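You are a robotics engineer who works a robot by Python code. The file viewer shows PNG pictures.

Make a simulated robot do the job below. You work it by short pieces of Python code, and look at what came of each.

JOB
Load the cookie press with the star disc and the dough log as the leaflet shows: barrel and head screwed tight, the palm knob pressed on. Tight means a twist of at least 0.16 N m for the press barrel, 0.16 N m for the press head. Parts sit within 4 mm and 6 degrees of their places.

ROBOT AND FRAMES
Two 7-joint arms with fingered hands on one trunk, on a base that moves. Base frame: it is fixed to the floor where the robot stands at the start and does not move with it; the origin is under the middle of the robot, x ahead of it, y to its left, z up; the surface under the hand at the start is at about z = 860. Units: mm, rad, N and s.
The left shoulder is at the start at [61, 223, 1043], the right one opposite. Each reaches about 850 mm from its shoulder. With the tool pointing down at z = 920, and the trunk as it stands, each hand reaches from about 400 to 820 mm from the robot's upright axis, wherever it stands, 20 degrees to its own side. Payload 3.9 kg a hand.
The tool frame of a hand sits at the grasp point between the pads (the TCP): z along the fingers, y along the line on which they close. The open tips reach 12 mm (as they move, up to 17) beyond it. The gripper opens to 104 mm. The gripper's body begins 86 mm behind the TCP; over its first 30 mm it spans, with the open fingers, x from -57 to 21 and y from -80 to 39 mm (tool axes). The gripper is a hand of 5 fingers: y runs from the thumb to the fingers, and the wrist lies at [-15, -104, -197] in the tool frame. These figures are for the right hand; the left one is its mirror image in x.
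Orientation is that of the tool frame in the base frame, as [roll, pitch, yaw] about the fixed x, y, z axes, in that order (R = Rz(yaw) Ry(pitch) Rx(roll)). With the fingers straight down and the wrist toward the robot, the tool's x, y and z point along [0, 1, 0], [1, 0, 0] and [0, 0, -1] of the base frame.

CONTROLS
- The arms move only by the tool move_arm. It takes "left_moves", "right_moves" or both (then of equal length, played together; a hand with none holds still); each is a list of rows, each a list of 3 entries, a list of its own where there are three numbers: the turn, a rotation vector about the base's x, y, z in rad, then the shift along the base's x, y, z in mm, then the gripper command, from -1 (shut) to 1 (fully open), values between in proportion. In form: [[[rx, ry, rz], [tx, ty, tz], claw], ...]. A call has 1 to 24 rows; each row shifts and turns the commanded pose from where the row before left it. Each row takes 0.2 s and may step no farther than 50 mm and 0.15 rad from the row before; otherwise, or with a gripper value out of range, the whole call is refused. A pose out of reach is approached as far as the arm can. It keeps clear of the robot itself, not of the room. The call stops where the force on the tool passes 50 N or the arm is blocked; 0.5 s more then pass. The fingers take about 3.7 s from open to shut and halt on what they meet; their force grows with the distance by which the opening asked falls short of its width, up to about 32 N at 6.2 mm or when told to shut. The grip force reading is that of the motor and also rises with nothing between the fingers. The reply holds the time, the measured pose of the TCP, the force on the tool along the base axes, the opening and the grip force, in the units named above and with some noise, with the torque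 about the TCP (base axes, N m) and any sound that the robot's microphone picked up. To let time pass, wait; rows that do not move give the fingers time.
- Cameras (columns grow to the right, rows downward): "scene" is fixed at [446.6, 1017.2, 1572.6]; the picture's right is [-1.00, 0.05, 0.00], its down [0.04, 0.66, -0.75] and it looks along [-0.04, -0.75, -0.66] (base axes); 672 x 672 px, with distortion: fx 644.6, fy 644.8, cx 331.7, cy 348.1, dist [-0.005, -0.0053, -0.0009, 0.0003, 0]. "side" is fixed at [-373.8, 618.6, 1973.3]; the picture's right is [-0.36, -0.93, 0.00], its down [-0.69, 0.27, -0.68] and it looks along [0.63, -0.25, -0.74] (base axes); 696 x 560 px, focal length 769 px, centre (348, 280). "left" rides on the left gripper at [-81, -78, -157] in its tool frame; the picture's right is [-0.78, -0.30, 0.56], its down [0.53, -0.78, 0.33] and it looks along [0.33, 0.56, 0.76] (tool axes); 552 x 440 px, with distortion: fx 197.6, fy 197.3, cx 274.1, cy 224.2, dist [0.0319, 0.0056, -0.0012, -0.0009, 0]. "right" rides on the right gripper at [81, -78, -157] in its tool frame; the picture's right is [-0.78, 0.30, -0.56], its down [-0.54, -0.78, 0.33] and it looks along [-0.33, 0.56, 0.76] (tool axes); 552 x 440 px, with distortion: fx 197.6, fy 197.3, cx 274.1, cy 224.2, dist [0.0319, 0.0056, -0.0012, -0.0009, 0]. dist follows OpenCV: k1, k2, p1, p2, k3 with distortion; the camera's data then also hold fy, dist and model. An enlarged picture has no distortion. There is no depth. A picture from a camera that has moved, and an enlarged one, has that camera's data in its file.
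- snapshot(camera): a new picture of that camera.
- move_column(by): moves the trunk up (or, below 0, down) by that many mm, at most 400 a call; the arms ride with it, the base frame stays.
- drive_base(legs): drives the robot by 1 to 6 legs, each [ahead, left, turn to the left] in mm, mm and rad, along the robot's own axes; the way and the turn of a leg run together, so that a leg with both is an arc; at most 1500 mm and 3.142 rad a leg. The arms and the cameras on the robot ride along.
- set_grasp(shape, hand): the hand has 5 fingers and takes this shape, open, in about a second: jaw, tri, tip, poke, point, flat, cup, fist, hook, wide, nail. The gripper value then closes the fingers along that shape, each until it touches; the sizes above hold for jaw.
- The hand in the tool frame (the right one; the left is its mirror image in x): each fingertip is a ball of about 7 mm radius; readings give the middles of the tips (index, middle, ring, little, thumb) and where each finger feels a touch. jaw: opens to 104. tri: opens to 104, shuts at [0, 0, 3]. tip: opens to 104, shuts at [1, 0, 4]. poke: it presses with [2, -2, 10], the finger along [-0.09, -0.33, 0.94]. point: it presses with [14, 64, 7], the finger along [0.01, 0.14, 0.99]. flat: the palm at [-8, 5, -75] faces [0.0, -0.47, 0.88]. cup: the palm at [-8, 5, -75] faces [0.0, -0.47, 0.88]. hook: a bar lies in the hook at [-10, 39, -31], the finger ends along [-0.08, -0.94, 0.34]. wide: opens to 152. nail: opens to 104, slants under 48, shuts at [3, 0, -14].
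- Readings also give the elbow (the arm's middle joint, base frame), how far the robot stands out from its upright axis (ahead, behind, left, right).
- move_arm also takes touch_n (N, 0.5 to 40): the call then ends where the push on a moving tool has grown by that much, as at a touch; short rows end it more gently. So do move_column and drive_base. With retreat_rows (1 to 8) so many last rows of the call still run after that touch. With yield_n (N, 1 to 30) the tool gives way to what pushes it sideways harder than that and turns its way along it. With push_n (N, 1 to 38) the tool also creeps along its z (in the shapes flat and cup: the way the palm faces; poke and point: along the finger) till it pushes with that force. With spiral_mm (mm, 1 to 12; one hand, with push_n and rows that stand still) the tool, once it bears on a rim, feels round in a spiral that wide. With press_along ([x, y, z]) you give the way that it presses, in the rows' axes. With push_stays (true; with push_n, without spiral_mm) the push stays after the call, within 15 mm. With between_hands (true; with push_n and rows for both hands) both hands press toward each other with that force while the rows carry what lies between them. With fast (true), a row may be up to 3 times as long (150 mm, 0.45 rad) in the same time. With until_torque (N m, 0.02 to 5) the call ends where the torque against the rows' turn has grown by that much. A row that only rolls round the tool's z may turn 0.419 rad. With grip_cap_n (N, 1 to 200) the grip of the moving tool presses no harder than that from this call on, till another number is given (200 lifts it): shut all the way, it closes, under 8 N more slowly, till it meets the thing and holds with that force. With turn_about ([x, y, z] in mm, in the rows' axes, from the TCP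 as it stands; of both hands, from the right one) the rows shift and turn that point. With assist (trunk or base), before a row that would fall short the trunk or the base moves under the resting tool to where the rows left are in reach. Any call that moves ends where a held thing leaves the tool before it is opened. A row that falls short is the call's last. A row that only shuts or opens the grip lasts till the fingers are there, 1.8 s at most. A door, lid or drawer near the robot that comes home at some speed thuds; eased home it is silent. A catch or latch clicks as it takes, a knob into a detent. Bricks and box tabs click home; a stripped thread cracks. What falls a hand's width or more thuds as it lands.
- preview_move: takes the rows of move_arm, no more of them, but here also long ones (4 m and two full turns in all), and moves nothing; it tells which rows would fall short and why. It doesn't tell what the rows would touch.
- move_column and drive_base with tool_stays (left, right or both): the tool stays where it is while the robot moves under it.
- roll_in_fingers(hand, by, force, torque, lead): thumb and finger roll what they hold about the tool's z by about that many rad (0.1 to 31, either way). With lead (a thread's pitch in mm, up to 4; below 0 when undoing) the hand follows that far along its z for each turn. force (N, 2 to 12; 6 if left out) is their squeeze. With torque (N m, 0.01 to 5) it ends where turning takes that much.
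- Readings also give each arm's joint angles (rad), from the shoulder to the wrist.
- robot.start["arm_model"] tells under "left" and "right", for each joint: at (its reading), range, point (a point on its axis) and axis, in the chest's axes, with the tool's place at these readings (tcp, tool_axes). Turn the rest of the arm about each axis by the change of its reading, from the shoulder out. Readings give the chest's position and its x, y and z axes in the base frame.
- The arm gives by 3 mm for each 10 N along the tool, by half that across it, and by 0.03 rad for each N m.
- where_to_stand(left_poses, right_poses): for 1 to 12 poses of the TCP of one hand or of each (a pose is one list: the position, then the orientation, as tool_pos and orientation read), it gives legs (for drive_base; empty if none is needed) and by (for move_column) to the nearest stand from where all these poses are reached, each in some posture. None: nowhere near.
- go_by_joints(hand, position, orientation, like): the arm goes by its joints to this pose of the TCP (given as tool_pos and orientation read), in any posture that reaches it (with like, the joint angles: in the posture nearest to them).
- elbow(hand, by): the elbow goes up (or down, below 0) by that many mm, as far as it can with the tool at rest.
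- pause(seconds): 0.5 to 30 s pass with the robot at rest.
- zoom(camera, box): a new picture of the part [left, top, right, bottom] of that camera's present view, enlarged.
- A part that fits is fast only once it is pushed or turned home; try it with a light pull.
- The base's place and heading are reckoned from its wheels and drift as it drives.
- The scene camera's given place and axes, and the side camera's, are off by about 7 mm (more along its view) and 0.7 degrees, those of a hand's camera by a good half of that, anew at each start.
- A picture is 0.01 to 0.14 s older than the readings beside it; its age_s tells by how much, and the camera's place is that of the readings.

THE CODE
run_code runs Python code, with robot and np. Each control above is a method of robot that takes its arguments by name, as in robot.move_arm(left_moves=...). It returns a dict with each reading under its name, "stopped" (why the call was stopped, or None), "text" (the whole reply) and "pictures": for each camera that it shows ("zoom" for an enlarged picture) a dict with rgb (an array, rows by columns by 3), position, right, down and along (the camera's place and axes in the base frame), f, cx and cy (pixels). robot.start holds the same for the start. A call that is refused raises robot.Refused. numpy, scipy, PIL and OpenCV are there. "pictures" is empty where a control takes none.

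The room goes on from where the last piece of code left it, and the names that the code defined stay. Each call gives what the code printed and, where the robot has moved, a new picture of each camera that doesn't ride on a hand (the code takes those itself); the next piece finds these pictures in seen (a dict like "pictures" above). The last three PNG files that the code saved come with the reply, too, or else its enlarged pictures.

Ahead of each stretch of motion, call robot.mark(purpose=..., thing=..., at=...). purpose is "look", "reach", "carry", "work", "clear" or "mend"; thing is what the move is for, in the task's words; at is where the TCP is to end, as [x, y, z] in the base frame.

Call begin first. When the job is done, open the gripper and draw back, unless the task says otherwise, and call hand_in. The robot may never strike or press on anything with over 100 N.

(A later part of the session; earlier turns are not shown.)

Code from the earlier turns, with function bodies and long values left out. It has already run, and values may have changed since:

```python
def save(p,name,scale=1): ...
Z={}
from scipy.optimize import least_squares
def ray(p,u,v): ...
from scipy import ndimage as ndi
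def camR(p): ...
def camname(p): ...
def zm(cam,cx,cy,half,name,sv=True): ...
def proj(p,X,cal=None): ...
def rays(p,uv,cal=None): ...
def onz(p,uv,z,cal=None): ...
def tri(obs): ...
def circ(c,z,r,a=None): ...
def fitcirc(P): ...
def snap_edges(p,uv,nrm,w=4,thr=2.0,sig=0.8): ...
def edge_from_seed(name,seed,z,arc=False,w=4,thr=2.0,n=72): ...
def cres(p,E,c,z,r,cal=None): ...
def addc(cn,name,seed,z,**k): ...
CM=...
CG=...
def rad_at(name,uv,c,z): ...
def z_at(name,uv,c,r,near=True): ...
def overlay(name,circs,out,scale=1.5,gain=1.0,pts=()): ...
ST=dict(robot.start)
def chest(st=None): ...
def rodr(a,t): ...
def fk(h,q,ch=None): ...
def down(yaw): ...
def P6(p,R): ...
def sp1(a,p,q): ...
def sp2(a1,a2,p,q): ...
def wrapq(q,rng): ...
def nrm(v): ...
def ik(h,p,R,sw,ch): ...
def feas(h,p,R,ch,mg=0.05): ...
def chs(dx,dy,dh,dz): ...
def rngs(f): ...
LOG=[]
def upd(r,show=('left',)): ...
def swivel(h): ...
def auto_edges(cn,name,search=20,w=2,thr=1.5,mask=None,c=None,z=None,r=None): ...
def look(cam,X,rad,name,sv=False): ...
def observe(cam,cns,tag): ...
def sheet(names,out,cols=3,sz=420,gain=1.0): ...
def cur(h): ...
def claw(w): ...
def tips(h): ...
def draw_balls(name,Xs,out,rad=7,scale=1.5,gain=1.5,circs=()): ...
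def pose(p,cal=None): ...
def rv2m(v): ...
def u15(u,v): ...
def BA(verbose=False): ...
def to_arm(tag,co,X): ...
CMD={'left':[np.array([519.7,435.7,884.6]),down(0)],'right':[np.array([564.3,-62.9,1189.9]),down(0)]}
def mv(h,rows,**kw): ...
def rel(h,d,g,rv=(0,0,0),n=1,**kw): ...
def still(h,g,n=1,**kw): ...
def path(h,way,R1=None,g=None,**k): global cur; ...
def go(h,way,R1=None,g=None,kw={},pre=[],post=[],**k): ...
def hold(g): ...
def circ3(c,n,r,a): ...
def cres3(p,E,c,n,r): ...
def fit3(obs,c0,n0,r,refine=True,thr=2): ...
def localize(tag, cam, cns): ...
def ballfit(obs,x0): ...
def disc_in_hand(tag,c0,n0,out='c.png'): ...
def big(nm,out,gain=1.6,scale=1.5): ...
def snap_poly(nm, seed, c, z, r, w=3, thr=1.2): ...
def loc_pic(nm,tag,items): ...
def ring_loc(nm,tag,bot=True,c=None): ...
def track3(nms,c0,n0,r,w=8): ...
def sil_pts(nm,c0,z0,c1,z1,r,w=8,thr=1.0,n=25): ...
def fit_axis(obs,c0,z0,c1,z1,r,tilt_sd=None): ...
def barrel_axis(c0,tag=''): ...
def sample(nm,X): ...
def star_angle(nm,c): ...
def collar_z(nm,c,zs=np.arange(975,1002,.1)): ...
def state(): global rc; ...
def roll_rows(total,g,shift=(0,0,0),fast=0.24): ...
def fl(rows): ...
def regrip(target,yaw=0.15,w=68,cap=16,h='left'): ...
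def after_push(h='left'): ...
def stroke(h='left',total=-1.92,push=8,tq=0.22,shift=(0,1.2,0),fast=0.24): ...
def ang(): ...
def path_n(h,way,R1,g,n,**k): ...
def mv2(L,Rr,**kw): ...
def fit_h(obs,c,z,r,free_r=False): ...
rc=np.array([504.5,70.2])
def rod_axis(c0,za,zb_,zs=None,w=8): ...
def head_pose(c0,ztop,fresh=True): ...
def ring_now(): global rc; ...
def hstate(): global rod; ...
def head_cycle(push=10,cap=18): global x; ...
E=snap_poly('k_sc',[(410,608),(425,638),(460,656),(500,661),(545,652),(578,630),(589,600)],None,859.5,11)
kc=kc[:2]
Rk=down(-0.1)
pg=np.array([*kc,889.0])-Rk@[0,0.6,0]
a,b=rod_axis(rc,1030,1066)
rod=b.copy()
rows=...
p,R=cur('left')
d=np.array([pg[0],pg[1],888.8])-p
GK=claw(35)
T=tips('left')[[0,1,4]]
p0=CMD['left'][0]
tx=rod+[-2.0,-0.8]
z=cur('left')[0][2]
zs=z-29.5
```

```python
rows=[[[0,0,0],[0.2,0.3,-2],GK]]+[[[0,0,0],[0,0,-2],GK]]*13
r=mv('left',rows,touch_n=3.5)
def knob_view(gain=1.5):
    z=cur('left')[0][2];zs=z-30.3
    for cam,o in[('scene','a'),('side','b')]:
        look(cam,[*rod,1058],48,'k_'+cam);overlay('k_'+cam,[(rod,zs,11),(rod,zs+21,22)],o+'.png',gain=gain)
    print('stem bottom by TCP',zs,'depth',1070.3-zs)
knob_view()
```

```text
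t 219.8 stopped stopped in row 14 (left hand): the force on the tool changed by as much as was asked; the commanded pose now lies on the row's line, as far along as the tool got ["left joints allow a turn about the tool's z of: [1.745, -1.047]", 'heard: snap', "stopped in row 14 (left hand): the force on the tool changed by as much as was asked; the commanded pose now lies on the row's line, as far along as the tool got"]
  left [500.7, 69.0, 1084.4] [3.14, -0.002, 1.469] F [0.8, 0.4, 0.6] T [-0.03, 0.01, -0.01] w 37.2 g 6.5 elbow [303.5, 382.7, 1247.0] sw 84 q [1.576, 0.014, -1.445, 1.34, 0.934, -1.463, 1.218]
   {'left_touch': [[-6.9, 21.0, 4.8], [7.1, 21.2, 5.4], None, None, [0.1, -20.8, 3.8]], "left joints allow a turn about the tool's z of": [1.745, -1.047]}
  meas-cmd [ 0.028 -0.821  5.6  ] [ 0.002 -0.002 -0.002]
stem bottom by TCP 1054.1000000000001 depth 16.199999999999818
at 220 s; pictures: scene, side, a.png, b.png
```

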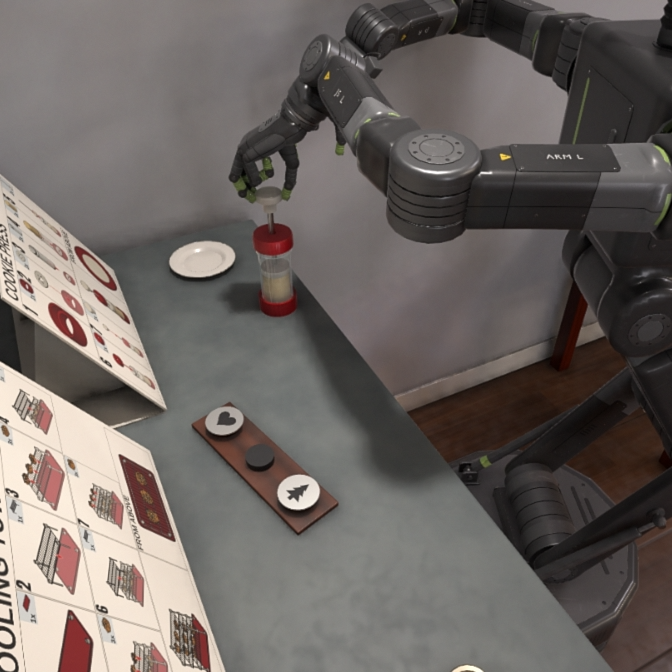

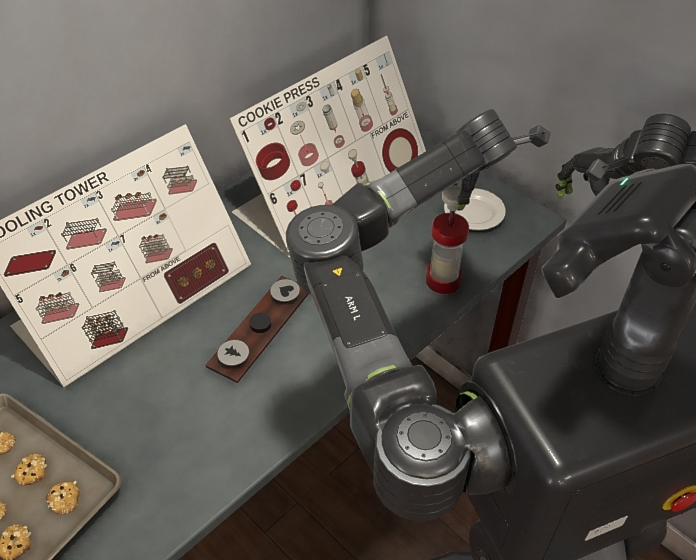

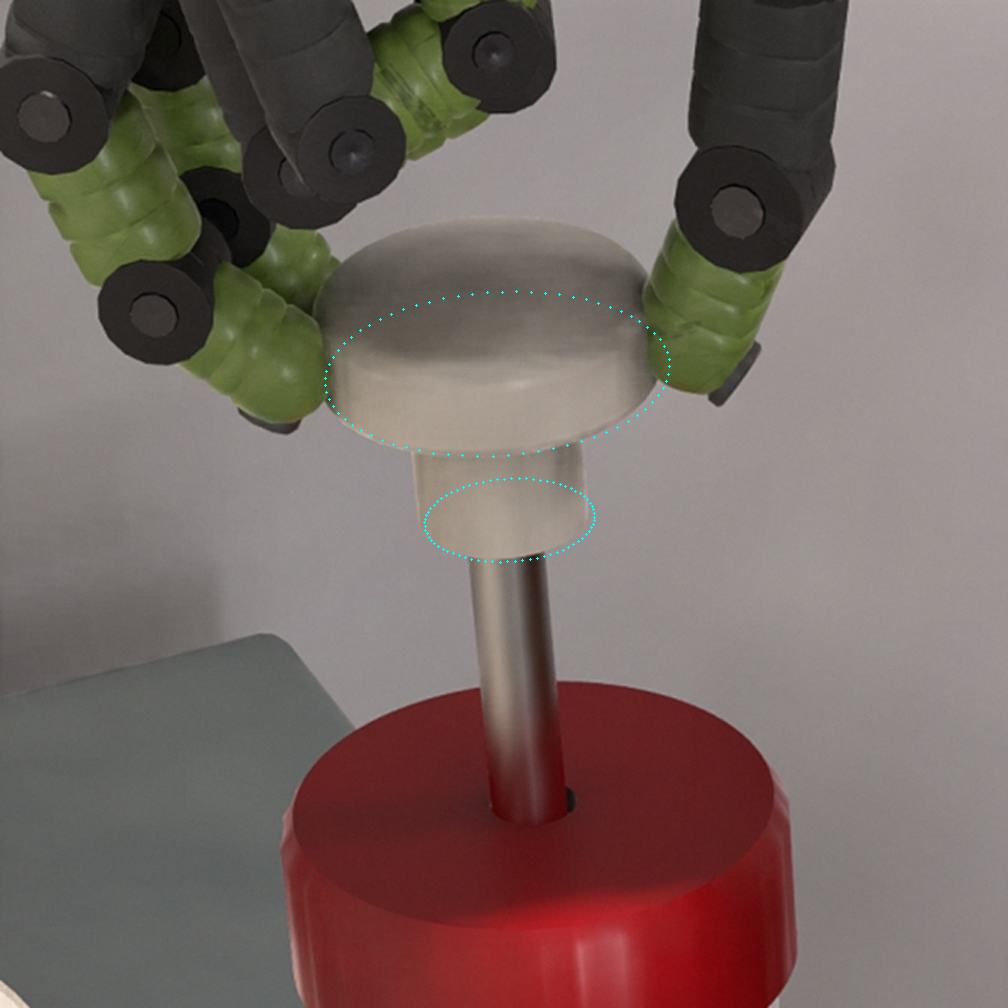

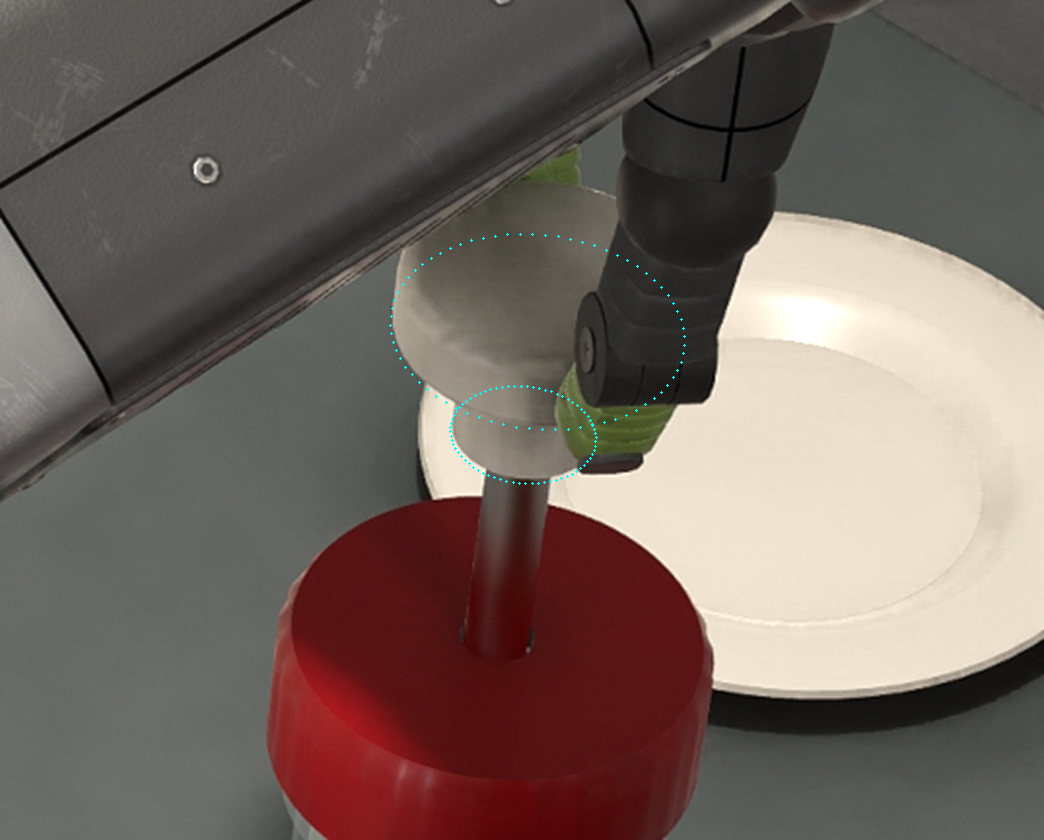

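```python
robot.mark(purpose='work',thing='palm knob',at=[500.5,69.3,1084])
def piston_z(nm='pz'):
    look('scene',[*rc,975],125,nm);o,_=pose(Z[nm]);a0=np.arctan2(o[1]-rc[1],o[0]-rc[0]);a=a0+np.linspace(-.6,.3,30)
    zs=np.arange(925,965,.1);v=np.array([sample(nm,circ(rc,z,24.9,a)).mean(0) for z in zs]);yl=ndi.gaussian_filter1d(v[:,0]-v[:,2],6,order=1)
    return round(float(zs[np.argmin(yl)]),1)
print('piston lower edge',piston_z())
r=mv('left',[hold(-1)]*5,push_n=10,grip_cap_n=12)
print('piston lower edge',piston_z());z1=cur('left')[0][2]
assert z1>1080 and not r['stopped']
r=mv('left',[[[0,0,0],[0,0,2.5],-1]]*4)
print('piston lower edge',piston_z());big('pz','a.png',1.6)
```

```text
piston lower edge 936.4
t 221.4 stopped None ["left joints allow a turn about the tool's z of: [1.92, -1.047]"]
  left [499.5, 68.7, 1083.8] [3.136, 0.001, 1.469] F [-0.1, 0.3, 9.8] T [0.01, 0.01, -0.01] w 36.6 g 11.5 elbow [305.3, 384.8, 1245.3] sw 84 q [1.571, 0.012, -1.445, 1.337, 0.927, -1.457, 1.22]
   {'left_mean force': [-0.42, 0.48, 9.84], 'left_touch': [[-7.9, 21.6, 3.6], [6.3, 19.1, 3.8], None, None, [0.4, -20.3, 3.7]], "left joints allow a turn about the tool's z of": [1.92, -1.047]}
  meas-cmd [-1.2 -0.3 -0.6] [-0.003 -0.004 -0.   ]
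piston lower edge 936.3
t 222.6 stopped None ["left joints allow a turn about the tool's z of: [1.745, -1.047]"]
  left [501.0, 69.5, 1087.9] [3.141, -0.001, 1.467] F [0.8, -0.3, -0.9] T [0.04, 0.03, 0.02] w 36.9 g 12.0 elbow [305.3, 386.3, 1247.1] sw 84 q [1.578, 0.014, -1.438, 1.34, 0.934, -1.47, 1.213]
   {'left_touch': [[-7.4, 21.5, 4.1], [6.9, 19.8, 3.6], None, None, [-0.4, -20.2, 3.7]], "left joints allow a turn about the tool's z of": [1.745, -1.047]}
  meas-cmd [ 0.3  0.5 -5.9] [-0.001  0.001 -0.002]
piston lower edge 937.1
at 223 s; pictures: scene, side, a.png
```

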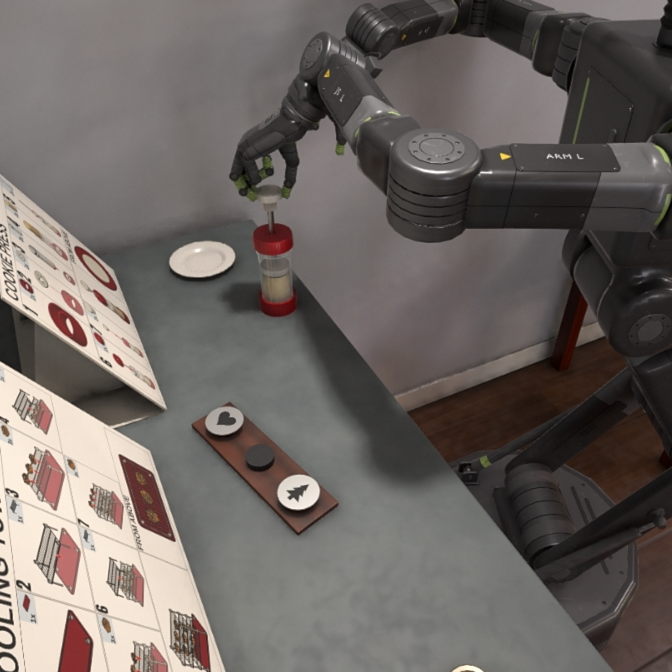

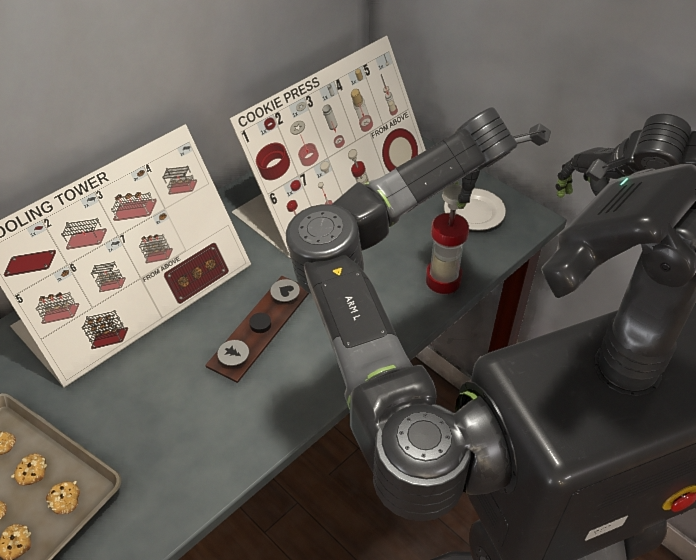

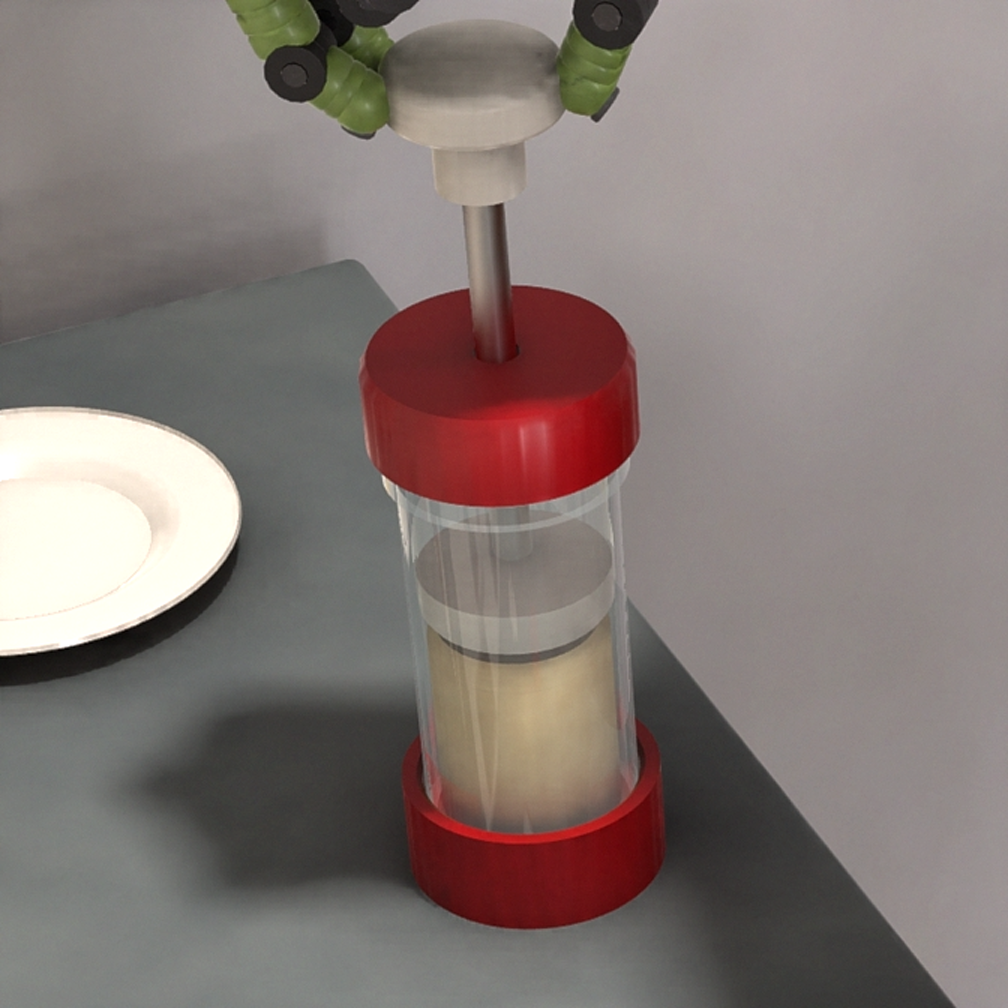

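```python
CMD['left'][0][2]=cur('left')[0][2]
r=mv('left',[[[0,0,0],[0,0,-1.6],-1]]*4,touch_n=2.5)
robot.mark(purpose='clear',thing='palm knob',at=[420,310,1130])
r=mv('left',[hold(claw(62))])
p0=CMD['left'][0]
r=go('left',[[p0[0],p0[1],1140],[420,310,1130]],None,1.0,step=38,blend=25)
x=hstate();a,b=rod_axis(rc,1020,1048,1044)
print('piston lower edge',piston_z())
o={}
for cam in('scene','side'):
    nm='k_'+cam;look(cam,[*rc,1060],45,nm);q0=proj(Z[nm],[*rc,1054.3])[0]
    E,c,r2,sh=auto_edges('rodtop',nm,search=6,c=np.array(rc),z=1054.3,r=11.,thr=.8,mask=lambda uv:uv[:,1]>q0[1]+3);o[nm]=E
print('knob stem bottom',fit_h(o,rc,1054.3,11.))
for cn in('tree','heart','plate'):
    g,z,rr=CM[cn];look('side',[*CG[g],z],rr*1.3,'chk');E,c,r2,sh=auto_edges(cn,'chk',search=8);print(cn,'moved',c-CG[g])
look('scene',[*rc,975],125,'e_sc');big('e_sc','a.png',1.4);look('side',[*rc,975],125,'e_sd');big('e_sd','b.png',1.4)
print([ (l['t'],l['heard']) for l in LOG if 'heard' in l])
```

```text
t 224.1 stopped stopped in row 4 (left hand): the force on the tool changed by as much as was asked; the commanded pose now lies on the row's line, as far along as the tool got ["left joints allow a turn about the tool's z of: [1.92, -1.047]", "stopped in row 4 (left hand): the force on the tool changed by as much as was asked; the commanded pose now lies on the row's line, as far along as the tool got"]
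  left [500.3, 70.9, 1084.5] [3.141, -0.001, 1.467] F [-0.7, -0.2, 1.2] T [0.0, -0.01, -0.01] w 36.9 g 12.5 elbow [304.3, 382.8, 1247.1] sw 84 q [1.571, 0.016, -1.44, 1.344, 0.929, -1.466, 1.216]
   {'left_touch': [[-8.0, 20.9, 3.9], [6.8, 20.9, 3.3], None, None, [-0.8, -19.5, 4.4]], "left joints allow a turn about the tool's z of": [1.92, -1.047]}
  meas-cmd [-0.4  1.9  3. ] [-0.001  0.001 -0.002]
t 225.8 stopped None ["left joints allow a turn about the tool's z of: [1.92, -1.047]"]
  left [500.3, 70.9, 1084.1] [3.141, -0.001, 1.467] F [0.7, -0.4, -0.1] T [-0.01, -0.01, -0.05] w 61.5 g 0.0 elbow [304.3, 382.8, 1247.1] sw 84 q [1.571, 0.016, -1.44, 1.344, 0.929, -1.466, 1.216]
   {'left_mean force': [-0.02, 0.17, 0.4], "left joints allow a turn about the tool's z of": [1.92, -1.047]}
  meas-cmd [ 0.   0.  -0.4] [0. 0. 0.]
t 228.6 stopped None ["left joints allow a turn about the tool's z of: [3.665, -2.443]"]
  left [420.5, 310.1, 1130.8] [3.141, 0.0, 1.467] F [0.7, -0.3, 0.5] T [-0.02, -0.01, -0.01] w 97.1 g 0.1 elbow [225.0, 616.6, 1247.3] sw 80 q [1.569, 0.771, -1.271, 2.073, 1.11, -1.573, 1.134]
   {"left joints allow a turn about the tool's z of": [3.665, -2.443]}
  meas-cmd [0.5 0.1 0.8] [-0.001  0.    -0.   ]
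ring [array([502.424,  70.196]), array([502.406,  70.19 ])]
h_scene rim 29 [ 0.136 -1.766] 34.05
h_scene hole 30 [0.264 0.621] 5.79
h_side rim 34 [ 0.805 -0.552] 33.98
h_side hole 41 [ 0.895 -0.349] 5.52
head [ 502.4     70.298 1011.992] off rod [-0.015  0.105] 0.24
pl_scene 22 0.51
pl_side 50 0.07
rod at 1020 [ 0.51  -1.101] at 1048 [ 0.189 -1.262] 4.981163230896477
piston lower edge 936.9
knob stem bottom (array([ 502.143,   69.415, 1054.161]), np.float64(0.14253763167967726))
tree moved [-0.002 -0.066]
heart moved [-0.035  0.021]
plate moved [0.319 0.501]
[(219.8, 'snap')]
at 232 s; pictures: scene, side, a.png, b.png
```

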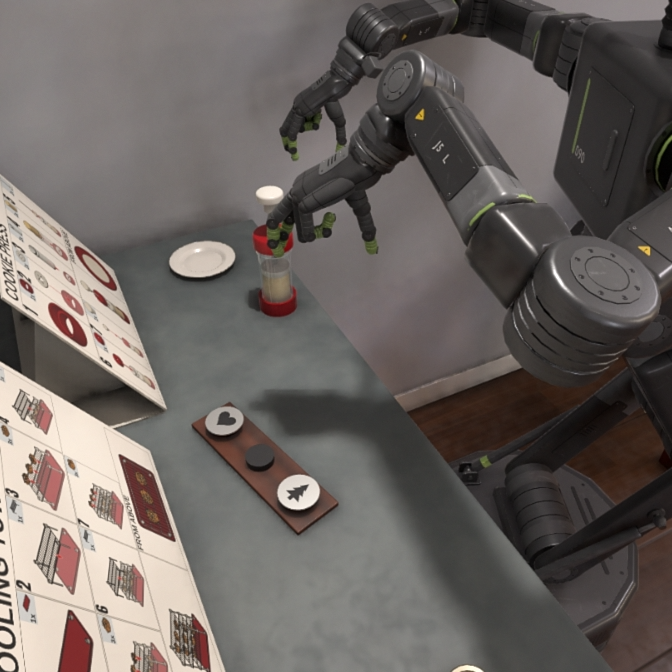

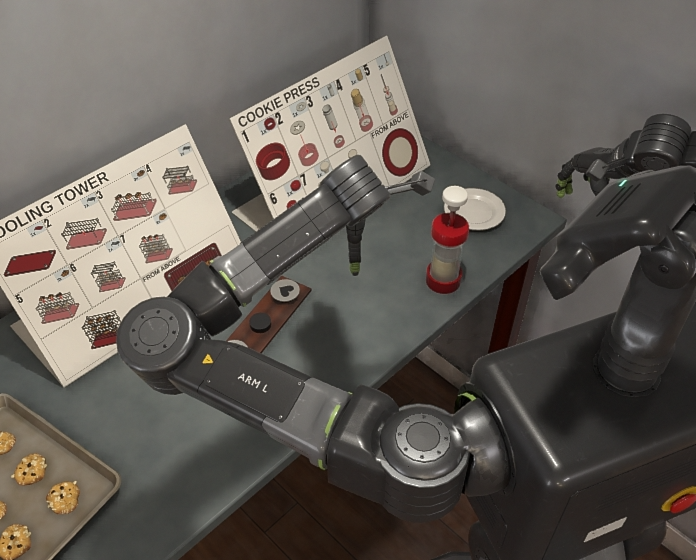

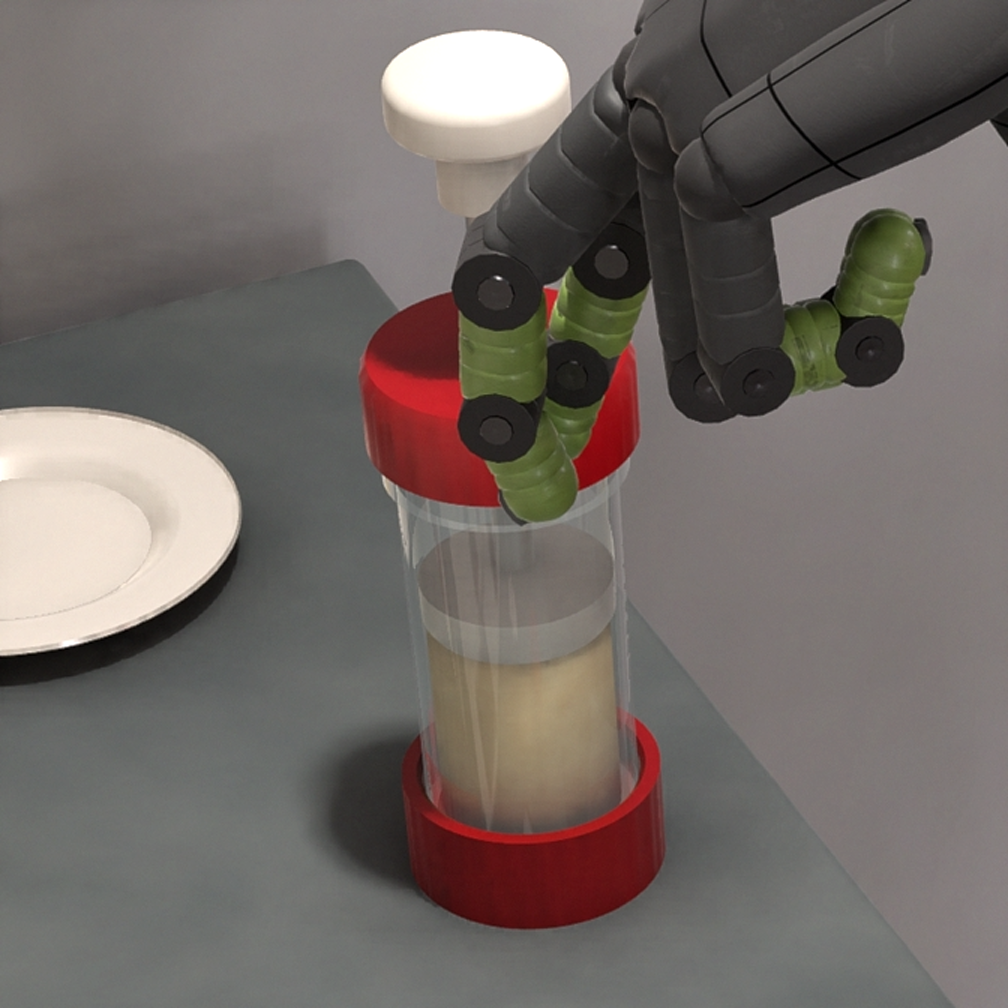

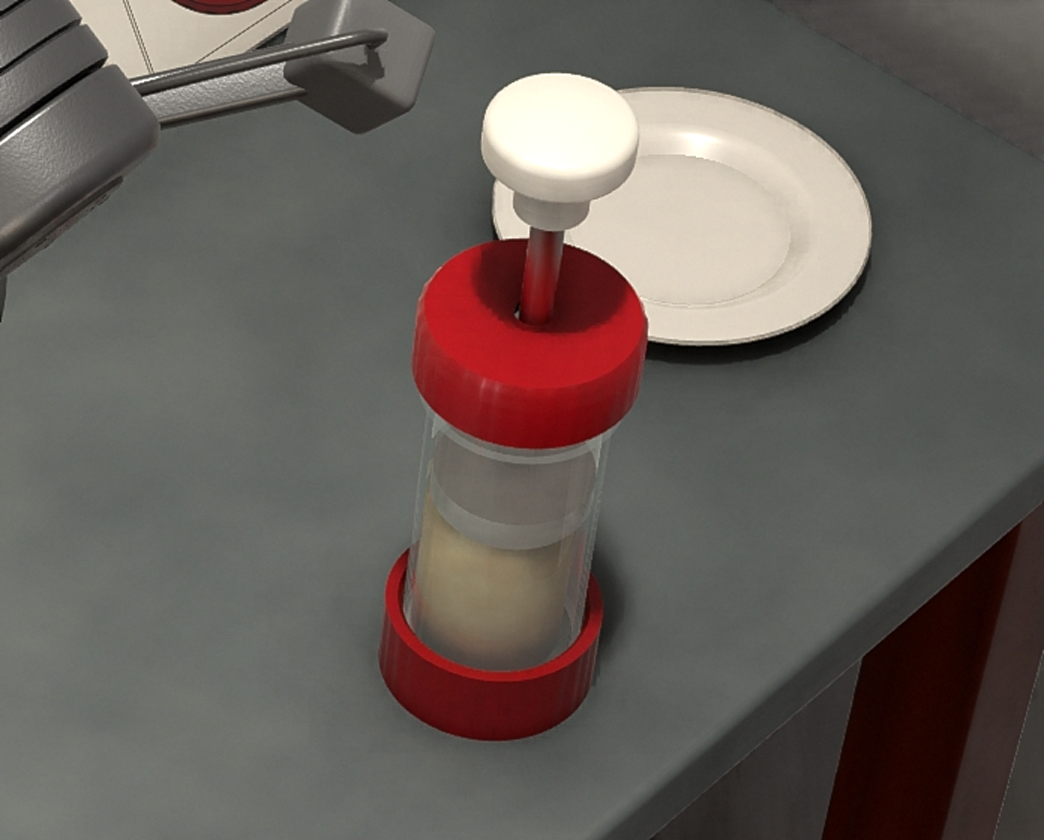

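Request:
hand_in()

```text
Handed in.
```

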